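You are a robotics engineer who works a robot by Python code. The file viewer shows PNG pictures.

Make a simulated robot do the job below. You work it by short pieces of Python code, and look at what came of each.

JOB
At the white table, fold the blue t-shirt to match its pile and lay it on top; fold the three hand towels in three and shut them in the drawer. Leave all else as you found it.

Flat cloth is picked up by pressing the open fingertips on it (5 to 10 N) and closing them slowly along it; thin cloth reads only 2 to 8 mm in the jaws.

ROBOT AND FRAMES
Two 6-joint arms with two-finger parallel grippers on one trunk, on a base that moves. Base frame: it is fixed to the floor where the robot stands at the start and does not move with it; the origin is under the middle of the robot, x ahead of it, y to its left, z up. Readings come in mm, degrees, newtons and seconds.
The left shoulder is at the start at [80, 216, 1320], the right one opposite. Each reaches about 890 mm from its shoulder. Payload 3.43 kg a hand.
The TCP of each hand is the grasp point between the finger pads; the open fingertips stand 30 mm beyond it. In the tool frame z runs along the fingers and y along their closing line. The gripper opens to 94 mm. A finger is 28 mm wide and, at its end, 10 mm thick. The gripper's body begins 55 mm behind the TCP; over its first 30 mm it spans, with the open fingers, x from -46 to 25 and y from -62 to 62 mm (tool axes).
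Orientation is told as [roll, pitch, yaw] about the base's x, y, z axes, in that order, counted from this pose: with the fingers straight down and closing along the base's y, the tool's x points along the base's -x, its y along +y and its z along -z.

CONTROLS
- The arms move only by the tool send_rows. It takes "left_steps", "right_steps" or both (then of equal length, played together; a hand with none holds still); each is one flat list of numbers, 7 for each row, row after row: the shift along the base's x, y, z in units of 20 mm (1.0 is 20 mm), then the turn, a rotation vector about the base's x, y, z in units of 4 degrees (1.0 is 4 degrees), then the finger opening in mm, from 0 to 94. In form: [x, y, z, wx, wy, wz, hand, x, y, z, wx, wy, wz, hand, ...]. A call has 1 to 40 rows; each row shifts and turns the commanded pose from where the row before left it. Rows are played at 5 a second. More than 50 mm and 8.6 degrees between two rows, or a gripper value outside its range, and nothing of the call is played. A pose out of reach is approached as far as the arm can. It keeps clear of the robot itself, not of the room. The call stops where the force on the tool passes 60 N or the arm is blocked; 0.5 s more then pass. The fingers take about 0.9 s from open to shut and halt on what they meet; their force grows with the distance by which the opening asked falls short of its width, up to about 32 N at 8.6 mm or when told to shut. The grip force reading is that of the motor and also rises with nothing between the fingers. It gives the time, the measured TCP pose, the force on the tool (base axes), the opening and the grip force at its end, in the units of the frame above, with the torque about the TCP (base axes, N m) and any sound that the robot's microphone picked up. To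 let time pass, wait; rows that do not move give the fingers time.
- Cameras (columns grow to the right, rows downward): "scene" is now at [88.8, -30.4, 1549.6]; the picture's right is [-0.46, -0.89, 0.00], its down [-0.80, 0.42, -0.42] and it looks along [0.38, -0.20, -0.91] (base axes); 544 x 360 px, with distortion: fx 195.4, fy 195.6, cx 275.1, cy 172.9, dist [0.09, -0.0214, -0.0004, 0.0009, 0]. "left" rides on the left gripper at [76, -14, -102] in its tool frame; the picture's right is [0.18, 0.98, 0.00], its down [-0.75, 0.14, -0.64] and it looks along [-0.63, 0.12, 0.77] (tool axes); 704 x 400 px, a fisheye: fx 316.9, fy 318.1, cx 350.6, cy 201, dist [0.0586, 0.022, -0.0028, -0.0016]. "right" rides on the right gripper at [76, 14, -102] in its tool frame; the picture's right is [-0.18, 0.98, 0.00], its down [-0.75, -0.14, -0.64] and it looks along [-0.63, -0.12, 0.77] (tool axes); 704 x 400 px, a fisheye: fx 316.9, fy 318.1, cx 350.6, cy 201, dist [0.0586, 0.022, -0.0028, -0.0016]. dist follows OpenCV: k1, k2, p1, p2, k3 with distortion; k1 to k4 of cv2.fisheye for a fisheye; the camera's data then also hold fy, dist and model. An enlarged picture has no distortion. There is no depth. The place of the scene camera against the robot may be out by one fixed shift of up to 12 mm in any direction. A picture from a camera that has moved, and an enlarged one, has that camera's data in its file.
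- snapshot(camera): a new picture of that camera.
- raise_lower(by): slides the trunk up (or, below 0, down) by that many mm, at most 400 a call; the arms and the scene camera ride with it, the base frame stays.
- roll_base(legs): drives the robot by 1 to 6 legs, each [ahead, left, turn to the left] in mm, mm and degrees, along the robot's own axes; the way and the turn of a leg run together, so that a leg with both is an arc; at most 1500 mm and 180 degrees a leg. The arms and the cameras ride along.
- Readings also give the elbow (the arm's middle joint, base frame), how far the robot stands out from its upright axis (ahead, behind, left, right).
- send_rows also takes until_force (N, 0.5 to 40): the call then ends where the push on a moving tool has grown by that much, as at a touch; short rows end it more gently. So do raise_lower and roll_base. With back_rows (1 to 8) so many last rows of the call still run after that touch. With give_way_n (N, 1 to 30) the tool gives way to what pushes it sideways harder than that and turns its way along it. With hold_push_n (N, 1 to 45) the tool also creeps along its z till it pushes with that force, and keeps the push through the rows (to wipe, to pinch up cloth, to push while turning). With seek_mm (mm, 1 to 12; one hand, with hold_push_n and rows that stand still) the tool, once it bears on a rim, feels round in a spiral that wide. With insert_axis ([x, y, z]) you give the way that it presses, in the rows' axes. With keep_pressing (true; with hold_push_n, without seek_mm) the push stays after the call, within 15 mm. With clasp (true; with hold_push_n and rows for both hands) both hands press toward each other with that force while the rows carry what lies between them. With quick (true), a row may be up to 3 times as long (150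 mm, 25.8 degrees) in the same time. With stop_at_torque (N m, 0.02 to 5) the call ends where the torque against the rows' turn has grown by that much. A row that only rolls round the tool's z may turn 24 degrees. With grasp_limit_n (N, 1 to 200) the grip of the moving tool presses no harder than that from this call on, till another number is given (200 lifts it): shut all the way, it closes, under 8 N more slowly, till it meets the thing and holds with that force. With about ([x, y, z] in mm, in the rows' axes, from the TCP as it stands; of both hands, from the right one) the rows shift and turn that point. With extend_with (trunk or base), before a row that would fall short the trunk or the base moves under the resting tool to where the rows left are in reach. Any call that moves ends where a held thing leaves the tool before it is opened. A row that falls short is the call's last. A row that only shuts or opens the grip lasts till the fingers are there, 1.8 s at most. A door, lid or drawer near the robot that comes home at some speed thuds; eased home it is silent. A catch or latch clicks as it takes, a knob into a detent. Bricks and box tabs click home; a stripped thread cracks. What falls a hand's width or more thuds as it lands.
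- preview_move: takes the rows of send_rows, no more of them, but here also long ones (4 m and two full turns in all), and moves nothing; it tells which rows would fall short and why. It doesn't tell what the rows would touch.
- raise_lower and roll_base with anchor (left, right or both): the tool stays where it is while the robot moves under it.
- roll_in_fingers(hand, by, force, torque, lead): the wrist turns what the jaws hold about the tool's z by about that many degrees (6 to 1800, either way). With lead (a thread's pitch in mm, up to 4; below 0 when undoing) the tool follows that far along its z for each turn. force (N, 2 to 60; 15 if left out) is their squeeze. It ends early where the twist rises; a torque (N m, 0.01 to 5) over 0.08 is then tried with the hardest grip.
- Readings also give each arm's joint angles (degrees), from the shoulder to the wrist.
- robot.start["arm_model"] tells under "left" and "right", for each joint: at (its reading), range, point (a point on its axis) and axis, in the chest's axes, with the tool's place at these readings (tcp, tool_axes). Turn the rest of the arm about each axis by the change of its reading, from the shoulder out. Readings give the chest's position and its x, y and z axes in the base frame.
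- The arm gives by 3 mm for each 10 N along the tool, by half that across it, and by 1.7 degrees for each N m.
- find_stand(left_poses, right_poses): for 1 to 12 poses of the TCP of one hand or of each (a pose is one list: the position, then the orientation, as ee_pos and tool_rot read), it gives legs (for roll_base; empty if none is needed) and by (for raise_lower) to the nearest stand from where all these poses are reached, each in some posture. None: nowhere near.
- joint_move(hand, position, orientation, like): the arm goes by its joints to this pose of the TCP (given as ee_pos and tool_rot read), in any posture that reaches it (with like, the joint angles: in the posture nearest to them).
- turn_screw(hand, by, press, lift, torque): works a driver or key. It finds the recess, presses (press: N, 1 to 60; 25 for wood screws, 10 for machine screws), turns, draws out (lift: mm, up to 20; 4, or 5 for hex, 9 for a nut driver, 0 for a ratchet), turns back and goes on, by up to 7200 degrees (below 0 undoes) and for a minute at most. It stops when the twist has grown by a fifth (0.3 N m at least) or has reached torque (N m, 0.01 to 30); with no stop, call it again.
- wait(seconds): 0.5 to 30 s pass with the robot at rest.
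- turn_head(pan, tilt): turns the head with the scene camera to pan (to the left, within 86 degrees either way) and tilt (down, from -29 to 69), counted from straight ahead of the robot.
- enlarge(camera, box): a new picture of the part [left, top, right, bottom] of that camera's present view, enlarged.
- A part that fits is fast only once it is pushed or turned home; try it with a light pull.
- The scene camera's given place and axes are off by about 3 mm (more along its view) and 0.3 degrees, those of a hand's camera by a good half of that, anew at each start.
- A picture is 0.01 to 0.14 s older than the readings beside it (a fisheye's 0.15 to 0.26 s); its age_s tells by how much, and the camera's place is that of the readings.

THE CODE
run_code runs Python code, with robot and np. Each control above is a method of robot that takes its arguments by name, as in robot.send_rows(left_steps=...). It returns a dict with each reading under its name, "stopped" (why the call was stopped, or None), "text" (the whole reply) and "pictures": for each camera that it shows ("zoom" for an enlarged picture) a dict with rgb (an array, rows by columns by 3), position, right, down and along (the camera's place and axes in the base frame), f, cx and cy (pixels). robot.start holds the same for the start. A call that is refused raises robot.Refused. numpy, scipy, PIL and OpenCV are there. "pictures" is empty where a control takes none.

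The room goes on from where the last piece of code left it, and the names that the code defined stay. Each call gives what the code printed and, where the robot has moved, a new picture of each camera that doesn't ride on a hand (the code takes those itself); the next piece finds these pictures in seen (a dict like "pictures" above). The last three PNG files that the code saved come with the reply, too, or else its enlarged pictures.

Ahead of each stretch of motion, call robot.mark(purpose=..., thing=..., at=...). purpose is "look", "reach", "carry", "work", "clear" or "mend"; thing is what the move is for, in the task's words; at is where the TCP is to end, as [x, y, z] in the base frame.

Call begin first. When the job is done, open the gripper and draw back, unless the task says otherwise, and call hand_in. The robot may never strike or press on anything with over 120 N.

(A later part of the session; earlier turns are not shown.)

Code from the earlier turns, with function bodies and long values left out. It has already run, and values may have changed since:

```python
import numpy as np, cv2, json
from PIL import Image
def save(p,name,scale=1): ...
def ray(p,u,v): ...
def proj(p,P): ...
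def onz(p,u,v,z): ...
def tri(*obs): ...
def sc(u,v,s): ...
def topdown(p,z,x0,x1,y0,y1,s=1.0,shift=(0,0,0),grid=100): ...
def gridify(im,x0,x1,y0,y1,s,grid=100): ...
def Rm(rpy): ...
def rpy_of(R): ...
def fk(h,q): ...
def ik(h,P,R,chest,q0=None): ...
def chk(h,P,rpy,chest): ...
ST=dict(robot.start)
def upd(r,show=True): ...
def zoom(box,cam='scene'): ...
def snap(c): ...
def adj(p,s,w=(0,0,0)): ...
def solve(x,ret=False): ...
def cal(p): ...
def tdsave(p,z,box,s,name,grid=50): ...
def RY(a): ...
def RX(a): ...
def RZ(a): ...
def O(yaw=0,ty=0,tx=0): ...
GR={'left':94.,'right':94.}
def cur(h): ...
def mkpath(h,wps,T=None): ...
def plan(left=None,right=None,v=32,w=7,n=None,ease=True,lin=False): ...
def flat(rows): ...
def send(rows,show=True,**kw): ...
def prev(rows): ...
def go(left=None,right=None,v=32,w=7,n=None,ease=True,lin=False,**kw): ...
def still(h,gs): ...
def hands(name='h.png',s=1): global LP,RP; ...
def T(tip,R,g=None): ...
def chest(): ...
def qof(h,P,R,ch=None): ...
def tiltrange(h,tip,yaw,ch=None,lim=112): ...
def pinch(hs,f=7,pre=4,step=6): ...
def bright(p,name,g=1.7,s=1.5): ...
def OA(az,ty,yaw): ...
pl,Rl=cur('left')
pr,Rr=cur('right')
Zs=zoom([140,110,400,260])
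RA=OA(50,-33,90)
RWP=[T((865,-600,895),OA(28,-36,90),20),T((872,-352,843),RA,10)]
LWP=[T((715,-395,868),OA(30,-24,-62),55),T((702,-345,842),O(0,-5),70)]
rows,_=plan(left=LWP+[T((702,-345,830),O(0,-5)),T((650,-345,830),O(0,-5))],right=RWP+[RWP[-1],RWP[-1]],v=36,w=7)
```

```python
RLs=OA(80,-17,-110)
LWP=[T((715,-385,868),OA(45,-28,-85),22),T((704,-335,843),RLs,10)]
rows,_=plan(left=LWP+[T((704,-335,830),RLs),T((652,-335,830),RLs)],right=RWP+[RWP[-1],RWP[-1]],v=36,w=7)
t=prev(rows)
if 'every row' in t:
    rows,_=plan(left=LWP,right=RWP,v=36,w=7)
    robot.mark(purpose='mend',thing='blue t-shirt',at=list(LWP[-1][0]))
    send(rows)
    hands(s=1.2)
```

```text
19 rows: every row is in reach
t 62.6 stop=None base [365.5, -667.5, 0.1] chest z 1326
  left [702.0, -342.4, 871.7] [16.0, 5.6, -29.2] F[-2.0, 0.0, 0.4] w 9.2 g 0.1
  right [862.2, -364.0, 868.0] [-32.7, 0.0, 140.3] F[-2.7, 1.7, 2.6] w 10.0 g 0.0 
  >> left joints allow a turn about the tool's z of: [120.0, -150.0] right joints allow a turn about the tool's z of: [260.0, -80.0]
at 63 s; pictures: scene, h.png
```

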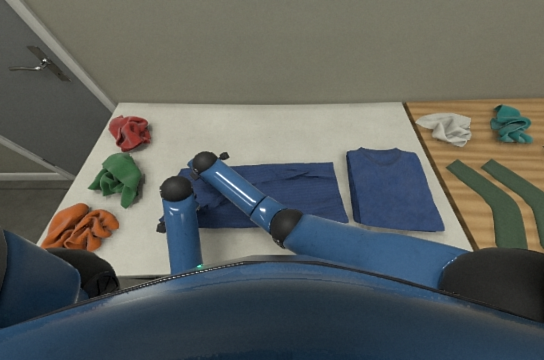

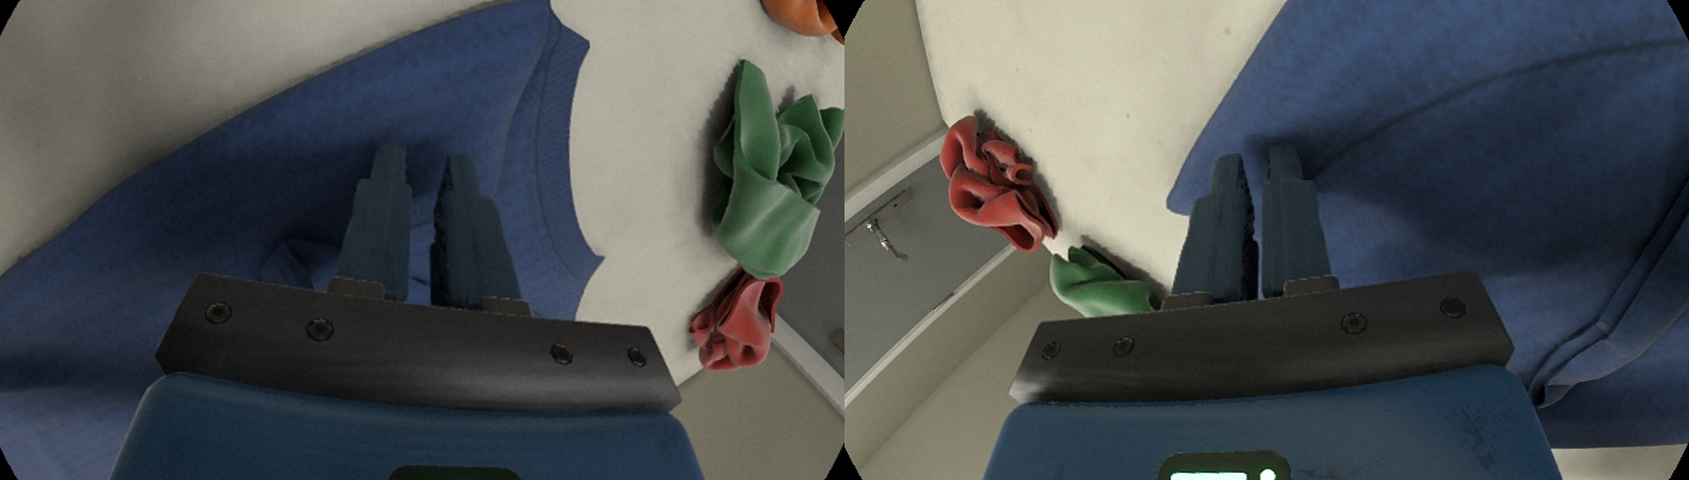

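```python
robot.mark(purpose='mend',thing='blue t-shirt',at=[650,-340,858])
send({'right':still('right',[10]*6)},hold_push_n=10)
rows=np.r_[still('left',[10]*6),np.array([[-.5,0,0,0,0,0,10]]*5)]
send({'left':rows},hold_push_n=3.5)
hands(s=1.2)
tdsave(LP,826,(560,900,-520,-200),2.5,'l.png',grid=20)
```

```text
t 64.2 stop=None base [365.5, -667.5, 0.1] chest z 1326
  left [701.9, -342.6, 871.9] [16.0, 5.6, -29.2] F[-1.4, 0.1, -0.3] w 9.2 g 0.1
  right [865.4, -361.3, 861.0] [-32.7, -0.1, 140.3] F[-3.6, 1.3, 3.1] w 10.0 g 0.1 
  >> right joints allow a turn about the tool's z of: [260.0, -80.0]
t 66.8 stop=None base [365.5, -667.5, 0.1] chest z 1326
  left [652.0, -339.1, 860.0] [16.0, 5.5, -29.2] F[1.0, -0.3, -0.8] w 9.2 g 0.1
  right [864.5, -361.3, 860.8] [-32.7, 0.0, 140.2] F[-2.0, 2.9, 2.6] w 10.0 g 0.1 
  >> left joints allow a turn about the tool's z of: [120.0, -220.0]
at 67 s; pictures: scene, h.png, l.png
```

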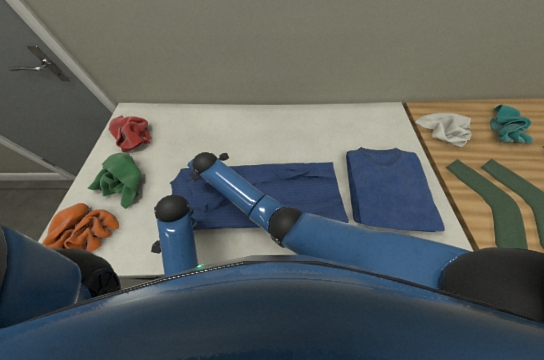

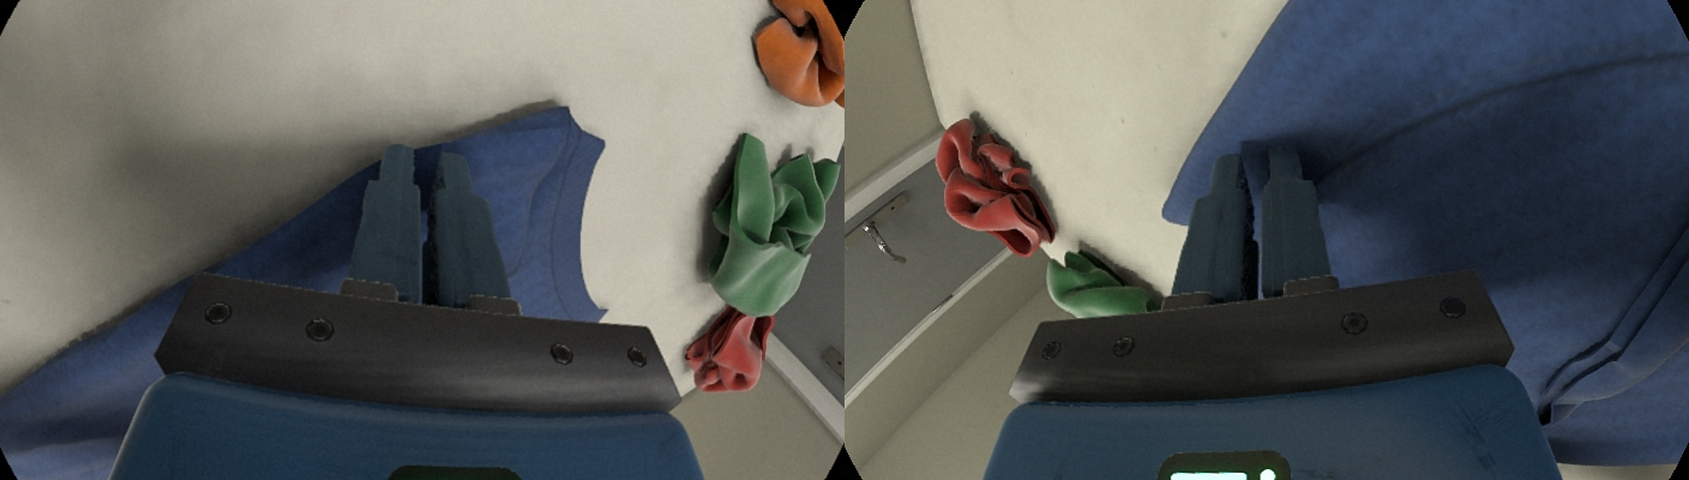

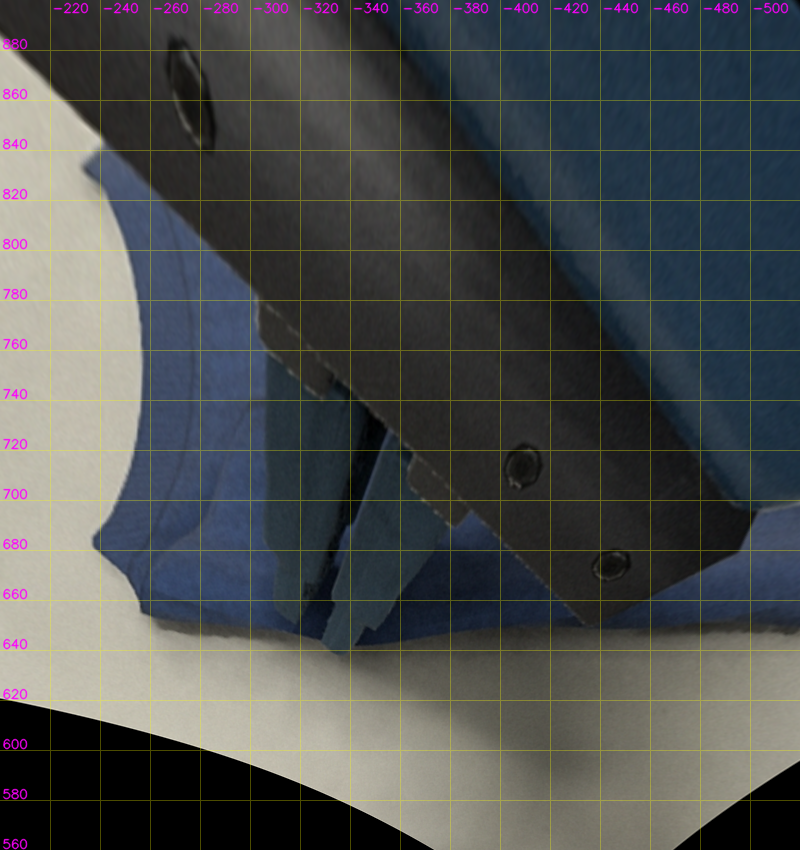

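```python
robot.mark(purpose='mend',thing='blue t-shirt',at=[650,-340,857])
pl,_=cur('left'); pr,_=cur('right')
go(left=[(pl+[6,0,12],),([694,-338,872],),([700,-338,857.5],)],right=[(pr+[0,0,-1],),(pr+[0,0,-3],),(pr+[0,0,-5],)],v=18)
```

```text
t 68.6 stop=None base [365.5, -667.5, 0.1] chest z 1326
  left [700.3, -338.5, 858.3] [16.1, 5.6, -29.2] F[-0.9, 0.2, 2.1] w 9.2 g 0.0
  right [864.8, -361.2, 857.6] [-32.8, 0.0, 140.2] F[-2.9, 2.0, 6.7] w 9.6 g 0.0 
  >> left joints allow a turn about the tool's z of: [120.0, -160.0] right joints allow a turn about the tool's z of: [260.0, -80.0]
at 69 s; pictures: scene
```

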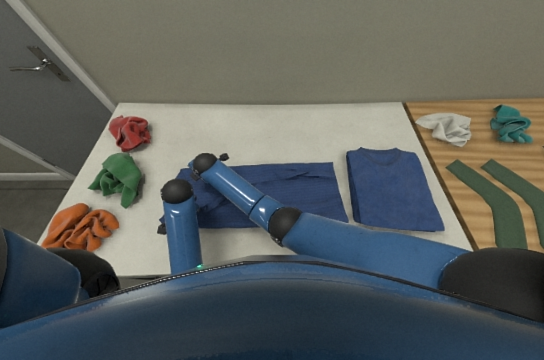

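```python
rl=np.array([[0,0,-.03,0,0,0,10]]+[[-.5,0,0,0,0,0,10]]*5); rr=np.array([[0,0,-.08,0,0,0,10]]+[[0,0,0,0,0,0,10]]*5)
send({'left':rl,'right':rr})
hands(s=1.2)
tdsave(LP,826,(560,900,-520,-200),2.5,'l.png',grid=20)
```

```text
t 70.2 stop=None base [365.5, -667.5, 0.1] chest z 1326
  left [651.0, -339.2, 857.9] [16.1, 5.3, -29.1] F[1.9, 1.9, 1.9] w 8.8 g 0.0
  right [864.7, -361.2, 857.3] [-32.9, 0.0, 140.3] F[-2.7, 1.1, 8.3] w 9.6 g 0.0 
  >> left joints allow a turn about the tool's z of: [120.0, -220.0] right joints allow a turn about the tool's z of: [260.0, -80.0]
at 70 s; pictures: scene, h.png, l.png
```

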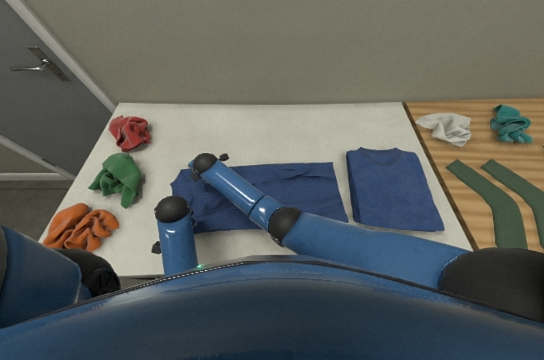

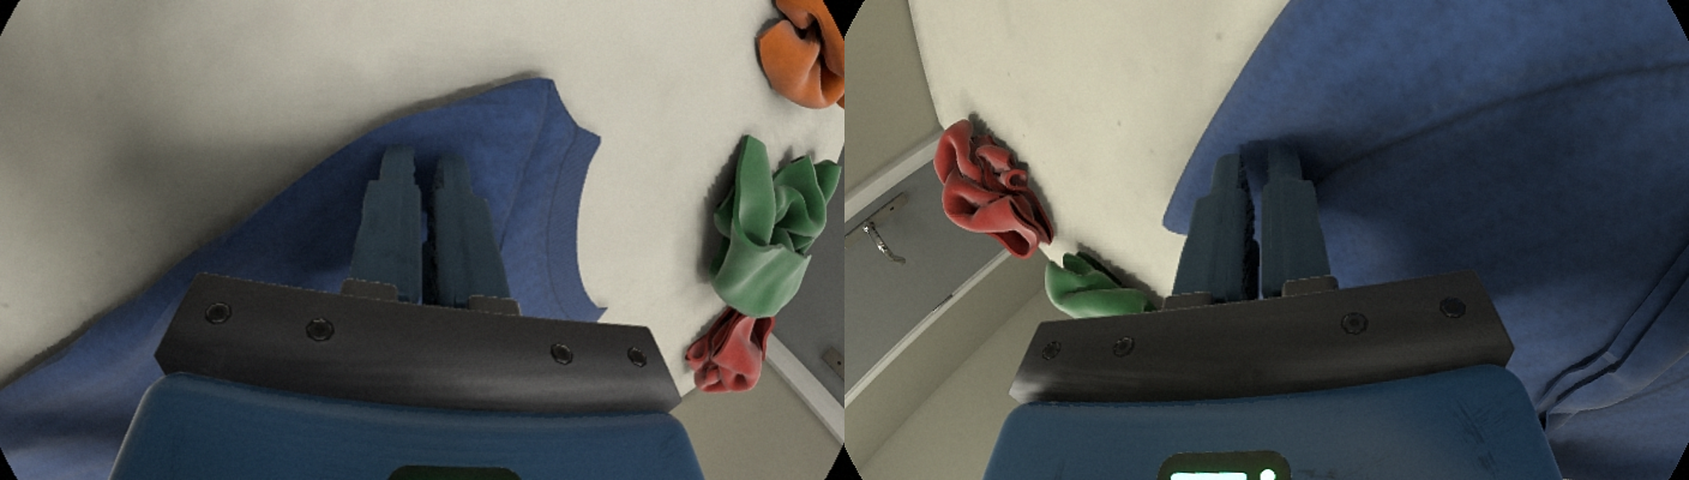

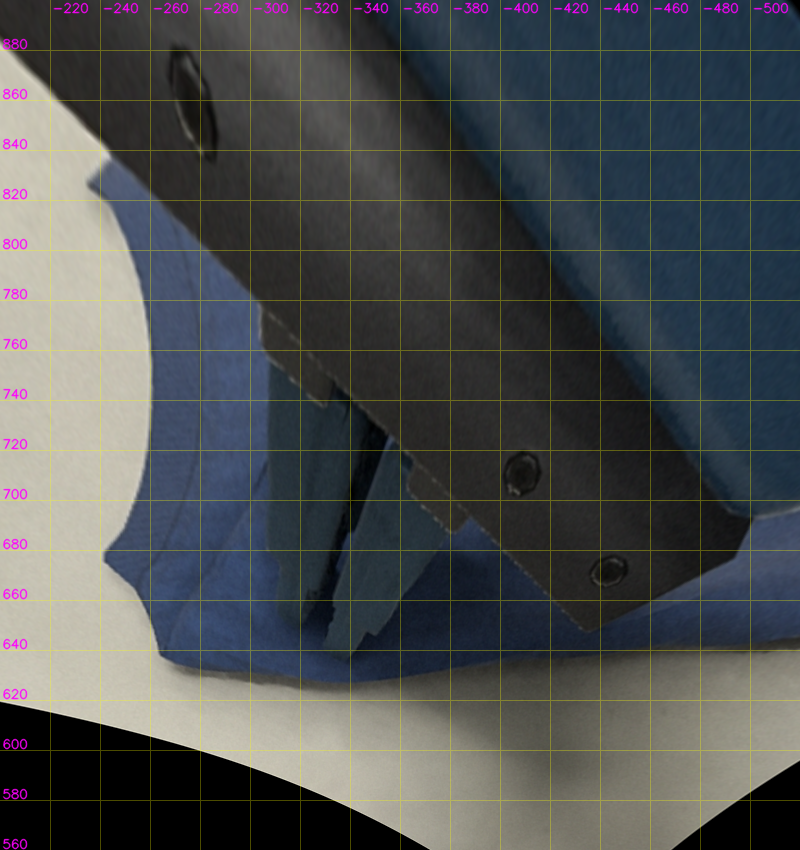

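```python
pl,Rl=cur('left'); pr,Rr=cur('right')
LWP=[(pl+[6,-4,32],None,14),T((750,-480,895),OA(0,-18,-18),28),T((850,-700,895),OA(-25,-14,20),40),T((903,-885,862),O(4,0),40)]
RWP=[(pr+[-6,-14,36],None,14),T((820,-620,905),OA(30,-26,62),28),T((740,-840,890),OA(10,-14,34),40),T((706,-902,862),O(4,-6),40)]
rows,_=plan(left=LWP,right=RWP,v=42,w=8)
t=prev(rows)
if 'every row' in t:
    robot.mark(purpose='reach',thing='blue t-shirt',at=list(LWP[-1][0]))
    send(rows)
    hands(s=1.2)
    Zs=zoom([140,110,400,260]); tdsave(cal(Zs),826,(550,1050,-1000,-150),1.6,'a.png')
    Image.fromarray(np.concatenate([gridify(topdown(p,826,620,1000,-1000,-750,2.2),620,1000,-1000,-750,2.2,20) for p in (LP,RP)],1)).save('b.png')
```

```text
20 rows: every row is in reach
t 74.8 stop=None base [365.5, -667.5, 0.1] chest z 1326
  left [902.3, -884.5, 891.1] [0.1, 0.5, 3.7] F[0.0, 0.8, 0.3] w 40.0 g 0.0
  right [702.3, -901.9, 888.2] [-0.3, -6.1, 3.9] F[0.1, 1.3, -0.7] w 40.0 g 0.1 
  >> left joints allow a turn about the tool's z of: [220.0, -120.0] right joints allow a turn about the tool's z of: [180.0, -160.0]
at 75 s; pictures: scene, h.png, a.png, b.png
```

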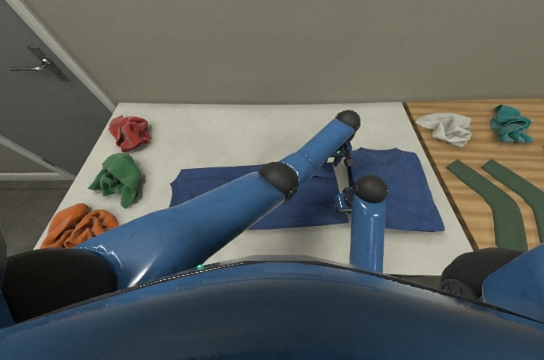

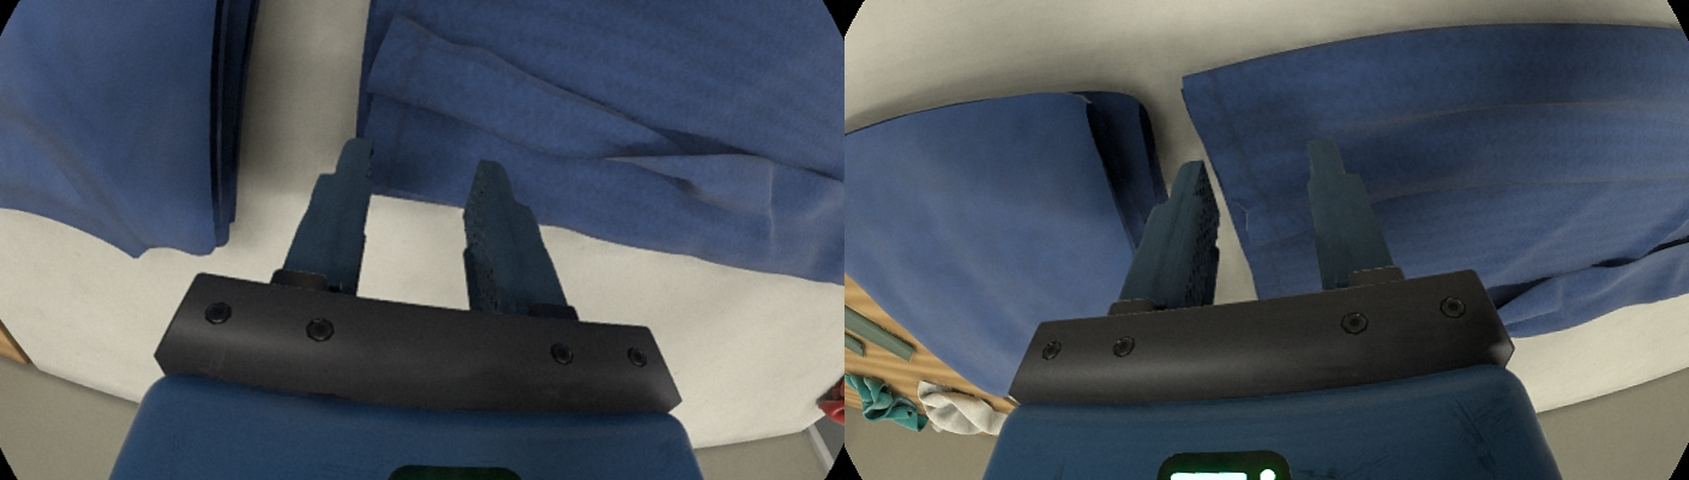

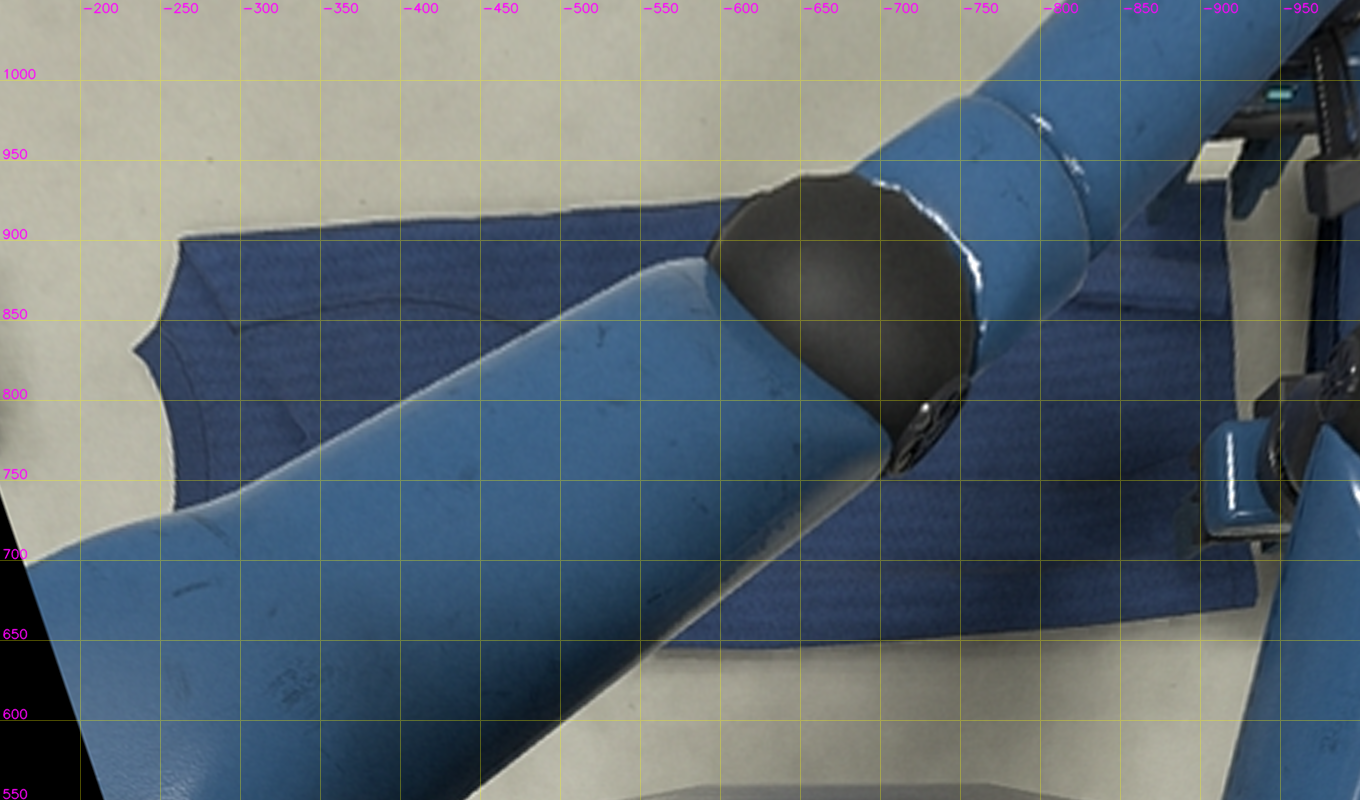

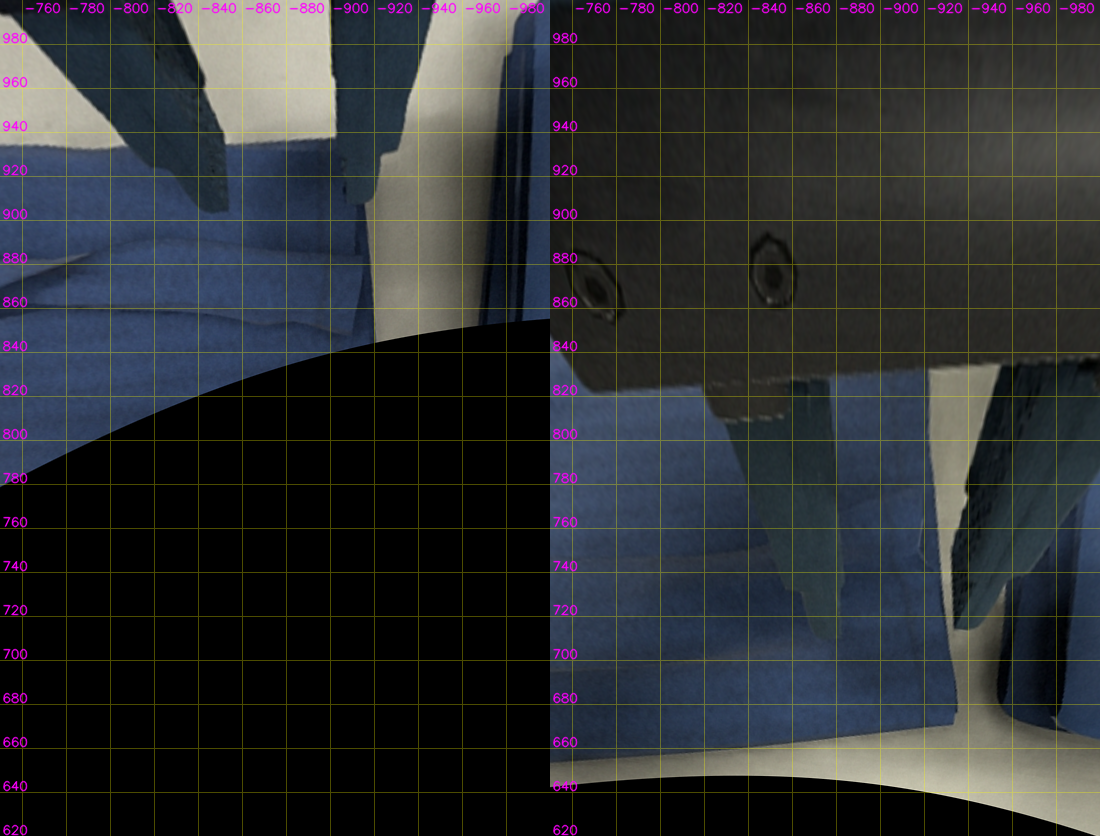

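```python
robot.mark(purpose='reach',thing='blue t-shirt',at=[911,-885,856])
go(left=[T((911,-885,828),O(4,0))],right=[T((699,-904,828),O(5,-1))],n=3,show=False)
robot.mark(purpose='work',thing='blue t-shirt',at=[911,-885,855])
pinch(['left','right'],f=7,pre=4,step=5.6)
hands(s=1.2)
```

```text
t 76.5 stop=None base [365.5, -667.5, 0.1] chest z 1325
  left [908.6, -883.2, 861.0] [-0.1, 0.0, 4.2] F[0.4, 0.7, -1.2] w 40.0 g 0.1
  right [698.8, -903.6, 856.8] [0.1, -1.1, 5.0] F[-0.7, 0.0, 1.4] w 40.0 g 0.5 
  >> left hand out of reach, approached as far as the arm can: row 1 (row 1: the arm is stretched; short by 0.0 mm and 0.0 degrees) left joints allow a turn about the tool's z of: [30.0, -20.0] right joints allow a turn about the tool's z of: [180.0, -160.0]
at 77 s; pictures: scene, h.png
```

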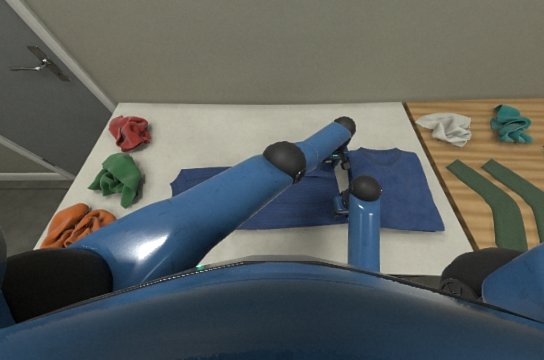

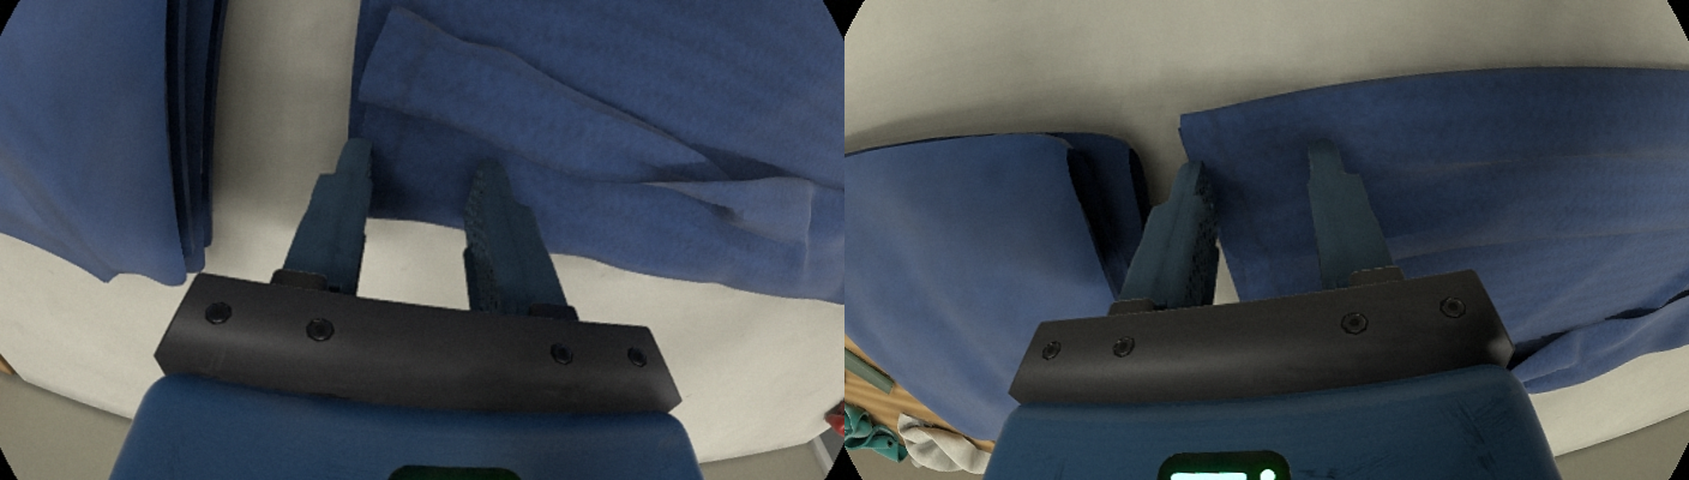

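```python
go(left=[T((911,-885,830),OA(4,-8,0))],n=2,show=False)
r=pinch(['left','right'],f=7,pre=4,step=5.6)
hands(s=1.2)
```

```text
Traceback (most recent call last):
  File "code45", line 3, in <module>
    r=pinch(['left','right'],f=7,pre=4,step=5.6)
  File "code30", line 8, in pinch
    for h in hs: rows[h]=still(h,[GR[h]]*pre+list(np.linspace(GR[h],12,k+1)[1:])+[0])
                                                  ~~~~~~~~~~~^^^^^^^^^^^^^^
ValueError: Number of samples, -1, must be non-negative.
at 78 s; pictures: scene
```

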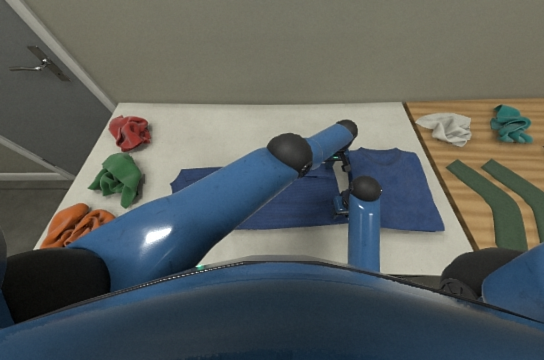

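```python
for h in('left','right'): print(ST[h+'_ee_pos'],ST[h+'_tool_rot'],ST[h+'_grip_width'],ST[h+'_gripper_force'],ST[h+'_ft_force'])
GR['right']=40.
hands(s=1.2)
```

```text
[910.2, -886.6, 858.6] [0.1, -3.3, 4.0] 0.0 0.1 [-1.2, -0.8, -0.8]
[698.7, -903.8, 856.6] [0.1, -1.1, 5.0] 40.0 0.0 [-0.3, 0.6, 1.0]
at 78 s; pictures: h.png
```

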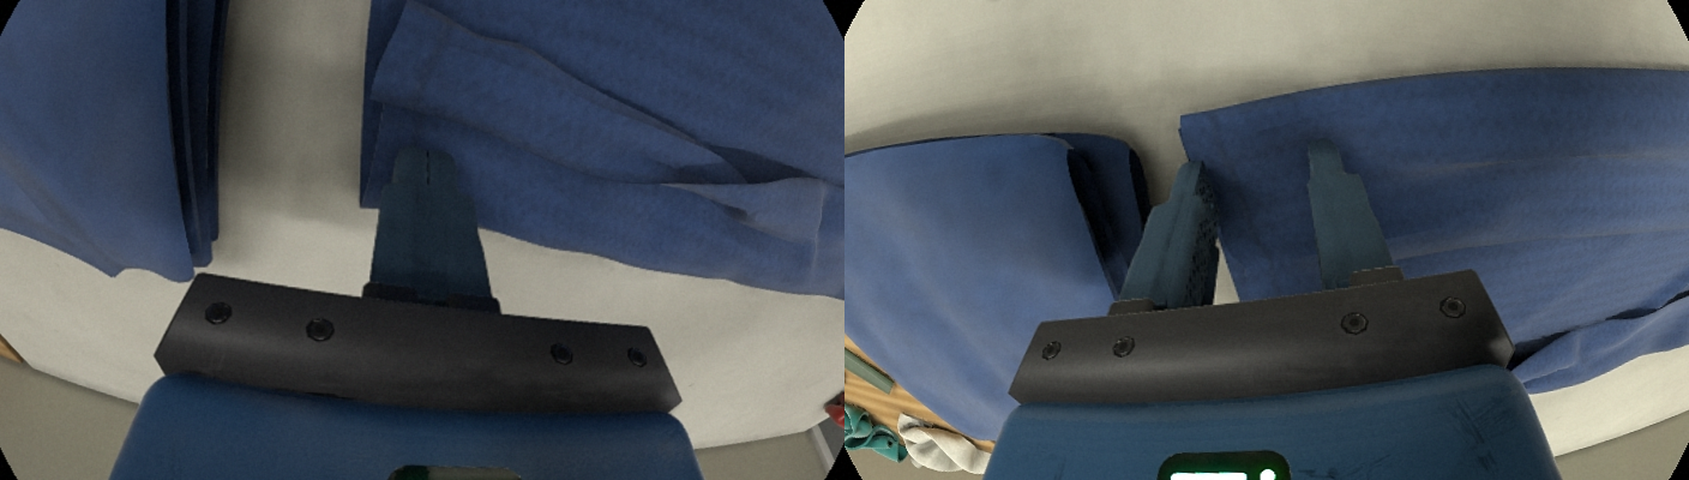

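```python
def send(rows,show=True,**kw):
    N=len(next(iter(rows.values())))
    for i in range(0,N,40):
        part={h:a[i:i+40] for h,a in rows.items()}
        r=robot.send_rows(**flat(part),**kw); odd=bool(r['stopped']) or 'out of reach' in r['text']
        upd(r,show or odd)
        for h,a in part.items():
            GR[h]=float(a[-1][6])
            if odd and r[h+'_gripper_force']<3 and abs(r[h+'_grip_width']-GR[h])>5: GR[h]=float(r[h+'_grip_width'])
        if r['stopped']: break
    return r
robot.mark(purpose='mend',thing='blue t-shirt',at=[907,-885,858])
go(left=[T((910,-885,836),OA(4,-6,0),0),T((910,-885,836),OA(4,-9,0),40)],n=3,ease=False,show=False)
r=go(left=[T((910,-885,830),OA(4,-9,0),40)],n=2)
```

```text
t 78.7 stop=None base [365.5, -667.5, 0.1] chest z 1326
  left [910.5, -886.8, 859.7] [0.1, -3.3, 4.0] F[-1.0, -0.7, -1.7] w 0.0 g 0.1
  right [698.7, -903.8, 856.6] [0.1, -1.1, 5.0] F[-0.3, 0.6, 1.0] w 40.0 g 0.0 
  >> left hand out of reach, approached as far as the arm can: row 1 (row 1: joint 3 at its end (1 is at the shoulder); short by 7.0 mm and 2.0 degrees) left joints allow a turn about the tool's z of: [220.0, -120.0]
t 79.7 stop=None base [365.5, -667.5, 0.1] chest z 1326
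  left [910.8, -887.8, 859.2] [0.4, -4.2, 4.0] F[-1.3, 0.3, -0.7] w 20.0 g 0.1
  right [698.8, -903.8, 856.6] [0.1, -1.1, 5.0] F[-0.2, 0.6, 1.2] w 40.0 g 0.1 
  >> left hand out of reach, approached as far as the arm can: row 1 (row 1: joint 3 at its end (1 is at the shoulder); short by 3.0 mm and 2.0 degrees) left joints allow a turn about the tool's z of: [220.0, -120.0]
at 80 s; pictures: scene
```

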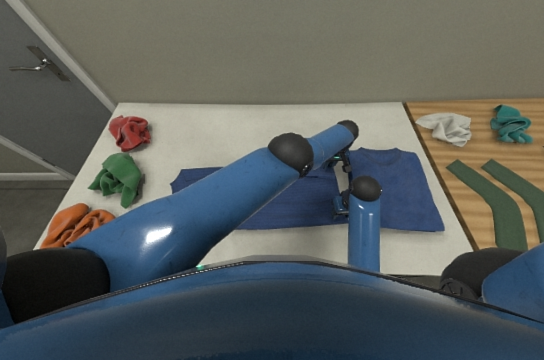

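```python
print(ST['left_joint angles'],ST['left_elbow'],ST['trunk travel left (down, up)'])
for w in ([T((910,-885,836),OA(4,-12,0),40)],[T((905,-880,850),OA(4,-12,0),40)]):
    rows,_=plan(left=w,n=1); prev(rows)
    chk('left',w[0][0],w[0][1],chest())
hands(s=1.2)
```

```text
[-44.4, 66.6, 0.0, 1.6, -3.7, -65.8, 49.7] [695.0, -694.0, 1216.0] [-658.0, 182.0]
1 rows: left hand would fall short: row 1 (row 1: joint 3 at its end (1 is at the shoulder); short by 10.0 mm and 7.0 degrees; another posture of the arm reaches the last pose; with extend_with the robot looks for a place from which the rows are in reach)
left [ 904. -885.  865.] [ -0. -12.   4.] err 0.0 q [-46.  46.  45.  -9. -83.  51.] elbow [ 642. -658. 1099.]
1 rows: left hand would fall short: row 1 (row 1: joint 3 at its end (1 is at the shoulder); short by 25.0 mm and 8.0 degrees; another posture of the arm reaches the last pose; with extend_with the robot looks for a place from which the rows are in reach)
left [ 899. -880.  879.] [ -0. -12.   4.] err 0.0 q [-46.  44.  52.  -9. -87.  50.] elbow [ 636. -652. 1088.]
at 80 s; pictures: scene, h.png
```

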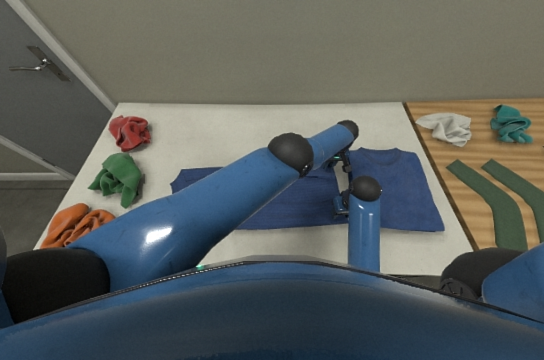

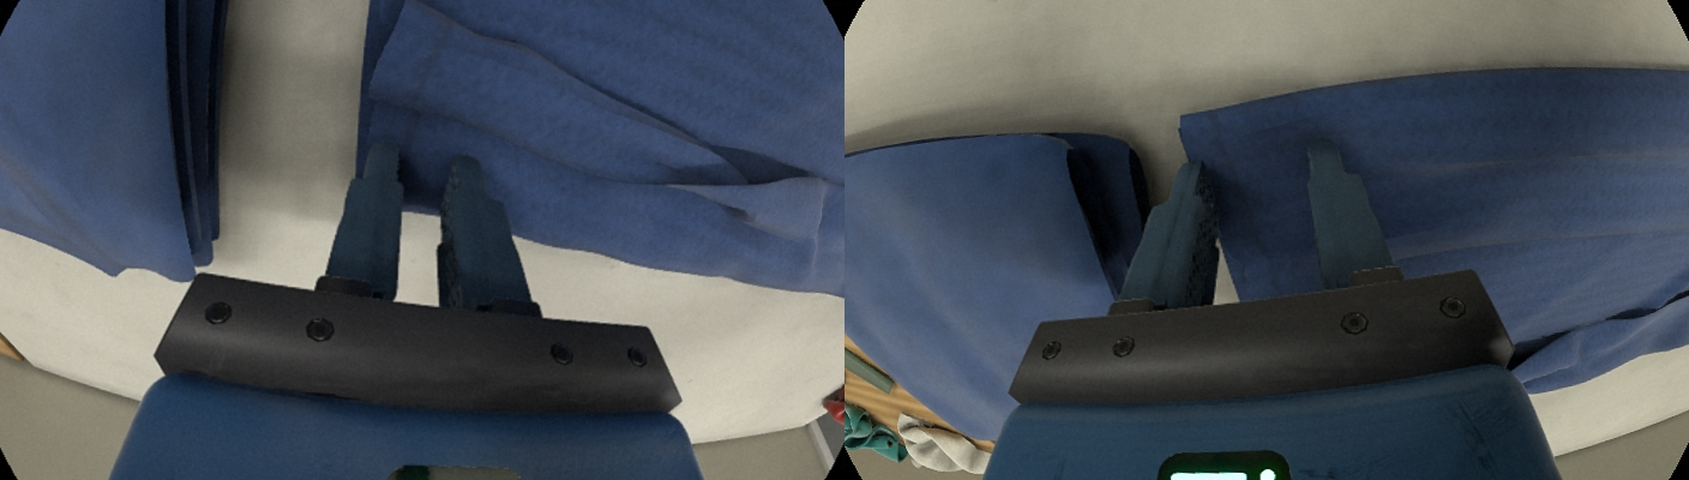

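```python
q0=np.array(ST['left_joint angles'])
for tip in [(908,-883,850),(905,-880,865)]:
    P,R,_=T(tip,OA(4,-10,0)); q1,e,_=qof('left',P,R); print(q1.round(1))
    print([tuple((fk('left',q0+(q1-q0)*s)[0]+chest()+30*fk('left',q0+(q1-q0)*s)[1][:,2]).round(1)) for s in np.linspace(0,1,9)])
```

```text
[-45.9  45.9   0.   47.3  -7.6 -86.8  49.9]
[(np.float64(911.9), np.float64(-887.9), np.float64(829.2)), (np.float64(915.3), np.float64(-891.2), np.float64(829.5)), (np.float64(917.6), np.float64(-893.4), np.float64(830.4)), (np.float64(918.8), np.float64(-894.5), np.float64(832.1)), (np.float64(918.8), np.float64(-894.4), np.float64(834.4)), (np.float64(917.8), np.float64(-893.3), np.float64(837.4)), (np.float64(915.6), np.float64(-891.0), np.float64(841.0)), (np.float64(912.4), np.float64(-887.5), np.float64(845.2)), (np.float64(908.0), np.float64(-883.0), np.float64(850.0))]
[-45.9  44.7   0.   52.3  -7.6 -90.5  49.4]
[(np.float64(911.9), np.float64(-887.9), np.float64(829.2)), (np.float64(915.9), np.float64(-891.7), np.float64(830.9)), (np.float64(918.5), np.float64(-894.2), np.float64(833.6)), (np.float64(919.7), np.float64(-895.3), np.float64(837.0)), (np.float64(919.6), np.float64(-895.0), np.float64(841.2)), (np.float64(918.0), np.float64(-893.3), np.float64(846.2)), (np.float64(915.1), np.float64(-890.3), np.float64(851.8)), (np.float64(910.7), np.float64(-885.8), np.float64(858.1)), (np.float64(905.0), np.float64(-880.0), np.float64(865.0))]
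at 80 s; pictures: none, as the robot has not moved
```

```python
P,R,_=T((908,-883,850),OA(4,-10,0)); q1,e,_=qof('left',P,R)
robot.mark(purpose='mend',thing='blue t-shirt',at=list(P))
r=upd(robot.joint_move(hand='left',position=[float(x) for x in P],orientation=[float(x) for x in rpy_of(R)],like=[float(x) for x in q1]))
print(ST['left_joint angles'])
if ST['left_joint angles'][3]>25:
    GR['left']=20.
    go(left=[T((909,-884,842),OA(4,-10,0),40),T((910,-885,830),OA(4,-10,0),40)],n=4)
    hands(s=1.2)
```

```text
t 81.7 stop=None base [365.5, -667.5, 0.1] chest z 1326
  left [902.5, -883.4, 879.4] [-0.1, -9.7, 4.1] F[1.1, 0.7, -1.5] w 20.0 g 0.0
  right [698.7, -903.8, 856.6] [0.1, -1.1, 5.0] F[-0.8, 1.4, 1.1] w 40.0 g 0.1
[-45.9, 46.1, 0.0, 47.0, -7.4, -86.8, 49.9]
t 82.9 stop=None base [365.5, -667.5, 0.1] chest z 1326
  left [905.4, -885.4, 859.8] [-0.1, -10.2, 4.1] F[-1.5, 1.7, -1.1] w 40.0 g 0.1
  right [698.7, -903.7, 856.6] [0.1, -1.1, 5.0] F[-0.9, 0.8, 1.4] w 40.0 g 0.1 
  >> left joints allow a turn about the tool's z of: [220.0, -120.0]
at 83 s; pictures: scene, h.png
```

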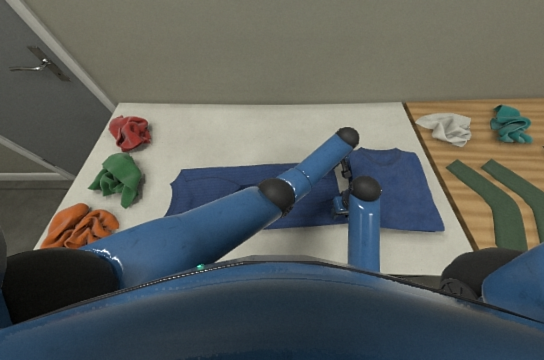

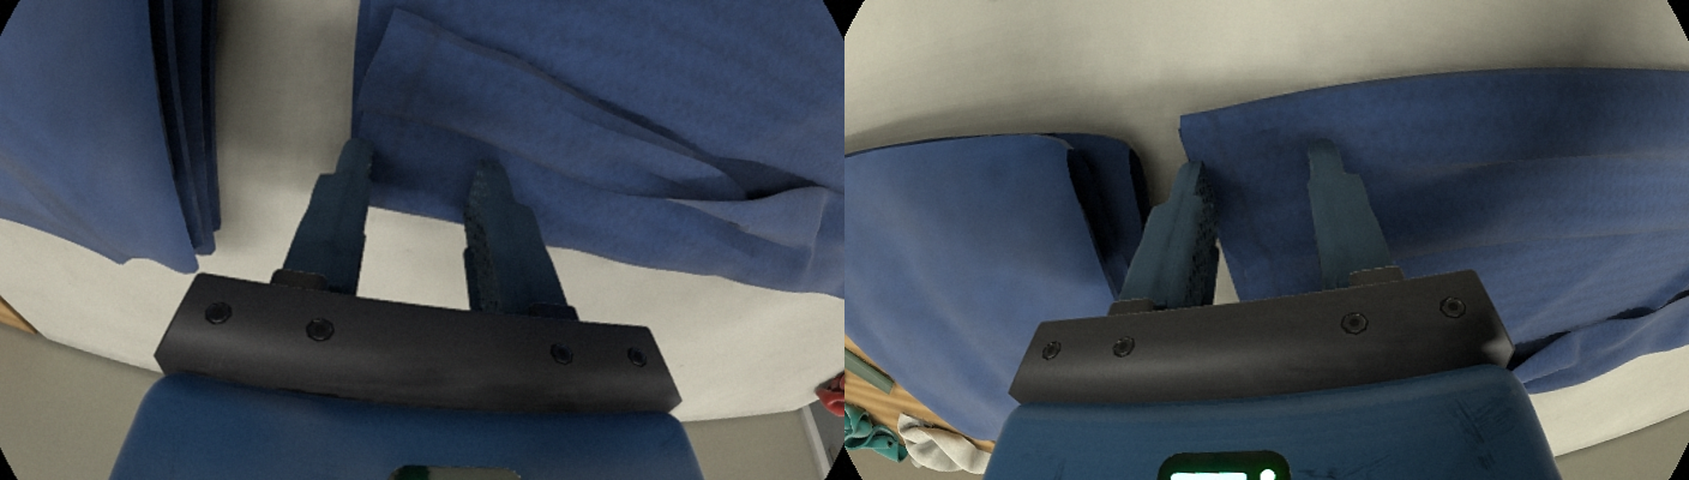

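```python
robot.mark(purpose='work',thing='blue t-shirt',at=[906,-885,856])
r=pinch(['left','right'],f=8,pre=5,step=5.6)
hands(s=1.2)
```

```text
t 91.4 stop=None base [365.5, -667.5, 0.1] chest z 1326
  left [906.7, -885.6, 856.2] [-0.1, -10.4, 4.1] F[-1.3, 3.1, 7.9] w 6.8 g 10.4
  right [698.4, -902.8, 854.7] [-0.4, -1.2, 5.1] F[0.2, 2.3, 8.1] w 4.8 g 10.2 
  >> left joints allow a turn about the tool's z of: [220.0, -120.0] right joints allow a turn about the tool's z of: [180.0, -160.0]
at 92 s; pictures: scene, h.png
```

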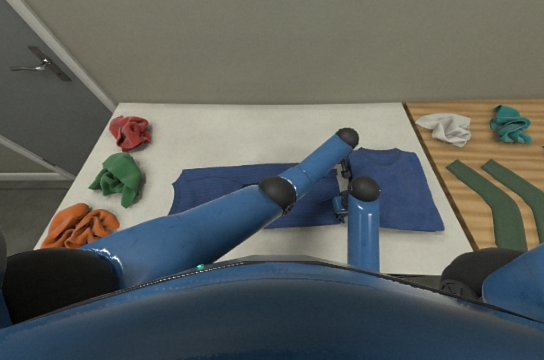

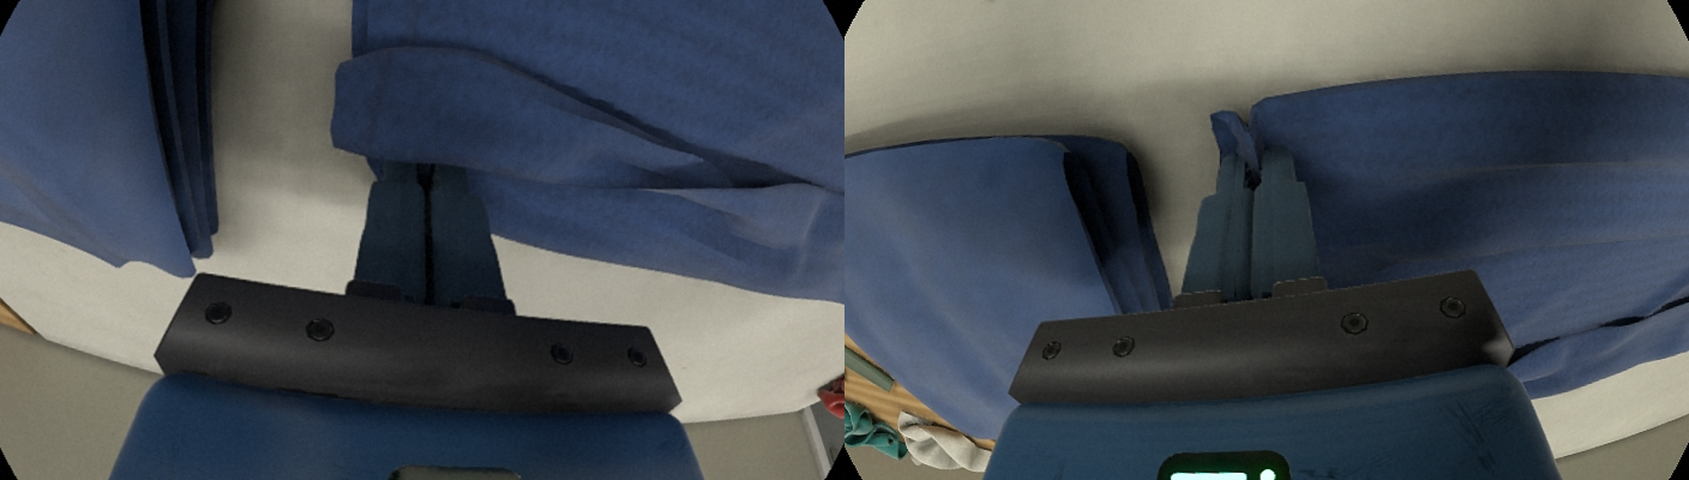

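```python
LWP=[T((909,-865,862),O(4,-16,-3)),T((903,-790,925),O(4,-26,-10)),T((897,-705,955),O(4,-34,-16))]
RWP=[T((697,-883,862),O(5,-12,2)),T((691,-806,925),O(5,-26,8)),T((685,-719,955),O(5,-36,14))]
rows,_=plan(left=LWP,right=RWP,v=30,w=7)
t=prev(rows)
if 'every row' in t:
    robot.mark(purpose='work',thing='blue t-shirt',at=list(LWP[-1][0]))
    send(rows)
    hands(s=1.2)
    Zs=zoom([140,110,400,260]); bright(Zs,'a.png',1.4,2.5)
```

```text
10 rows: right hand would fall short: row 5, 6, 7, 8, 9 (row 5: joint 3 at its end (1 is at the shoulder); short by 22.0 mm and 3.0 degrees; the last pose is in reach with the trunk moved by 50.0 mm; with extend_with the robot looks for a place from which the rows are in reach)
at 92 s; pictures: scene
```

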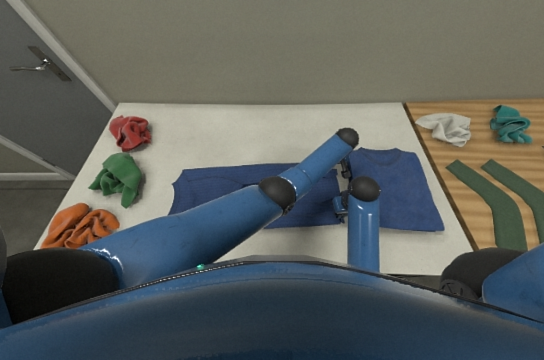

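```python
LWP=[T((909,-868,852),O(4,-12,-2)),T((903,-795,880),O(4,-14,-8)),T((897,-700,890),O(4,-16,-14))]
RWP=[T((697,-886,852),O(5,-8,1)),T((691,-811,880),O(5,-16,5)),T((685,-714,890),O(5,-20,10))]
rows,_=plan(left=LWP,right=RWP,v=30,w=7)
t=prev(rows)
if 'every row' in t:
    robot.mark(purpose='work',thing='blue t-shirt',at=[897,-700,1030])
    send(rows)
    hands(s=1.2)
    Zs=zoom([140,110,400,260]); bright(Zs,'a.png',1.4,2.5)
```

```text
9 rows: every row is in reach
t 93.8 stop=None base [365.5, -667.5, 0.1] chest z 1326
  left [888.9, -692.5, 912.4] [-15.4, -14.4, 7.5] F[-0.5, 1.5, -2.0] w 4.8 g 32.0
  right [674.8, -720.1, 914.7] [9.3, -20.2, 1.1] F[-0.3, -1.7, -1.2] w 4.4 g 9.2 
  >> left joints allow a turn about the tool's z of: [200.0, -130.0] right joints allow a turn about the tool's z of: [130.0, -200.0]
at 94 s; pictures: scene, h.png, a.png
```

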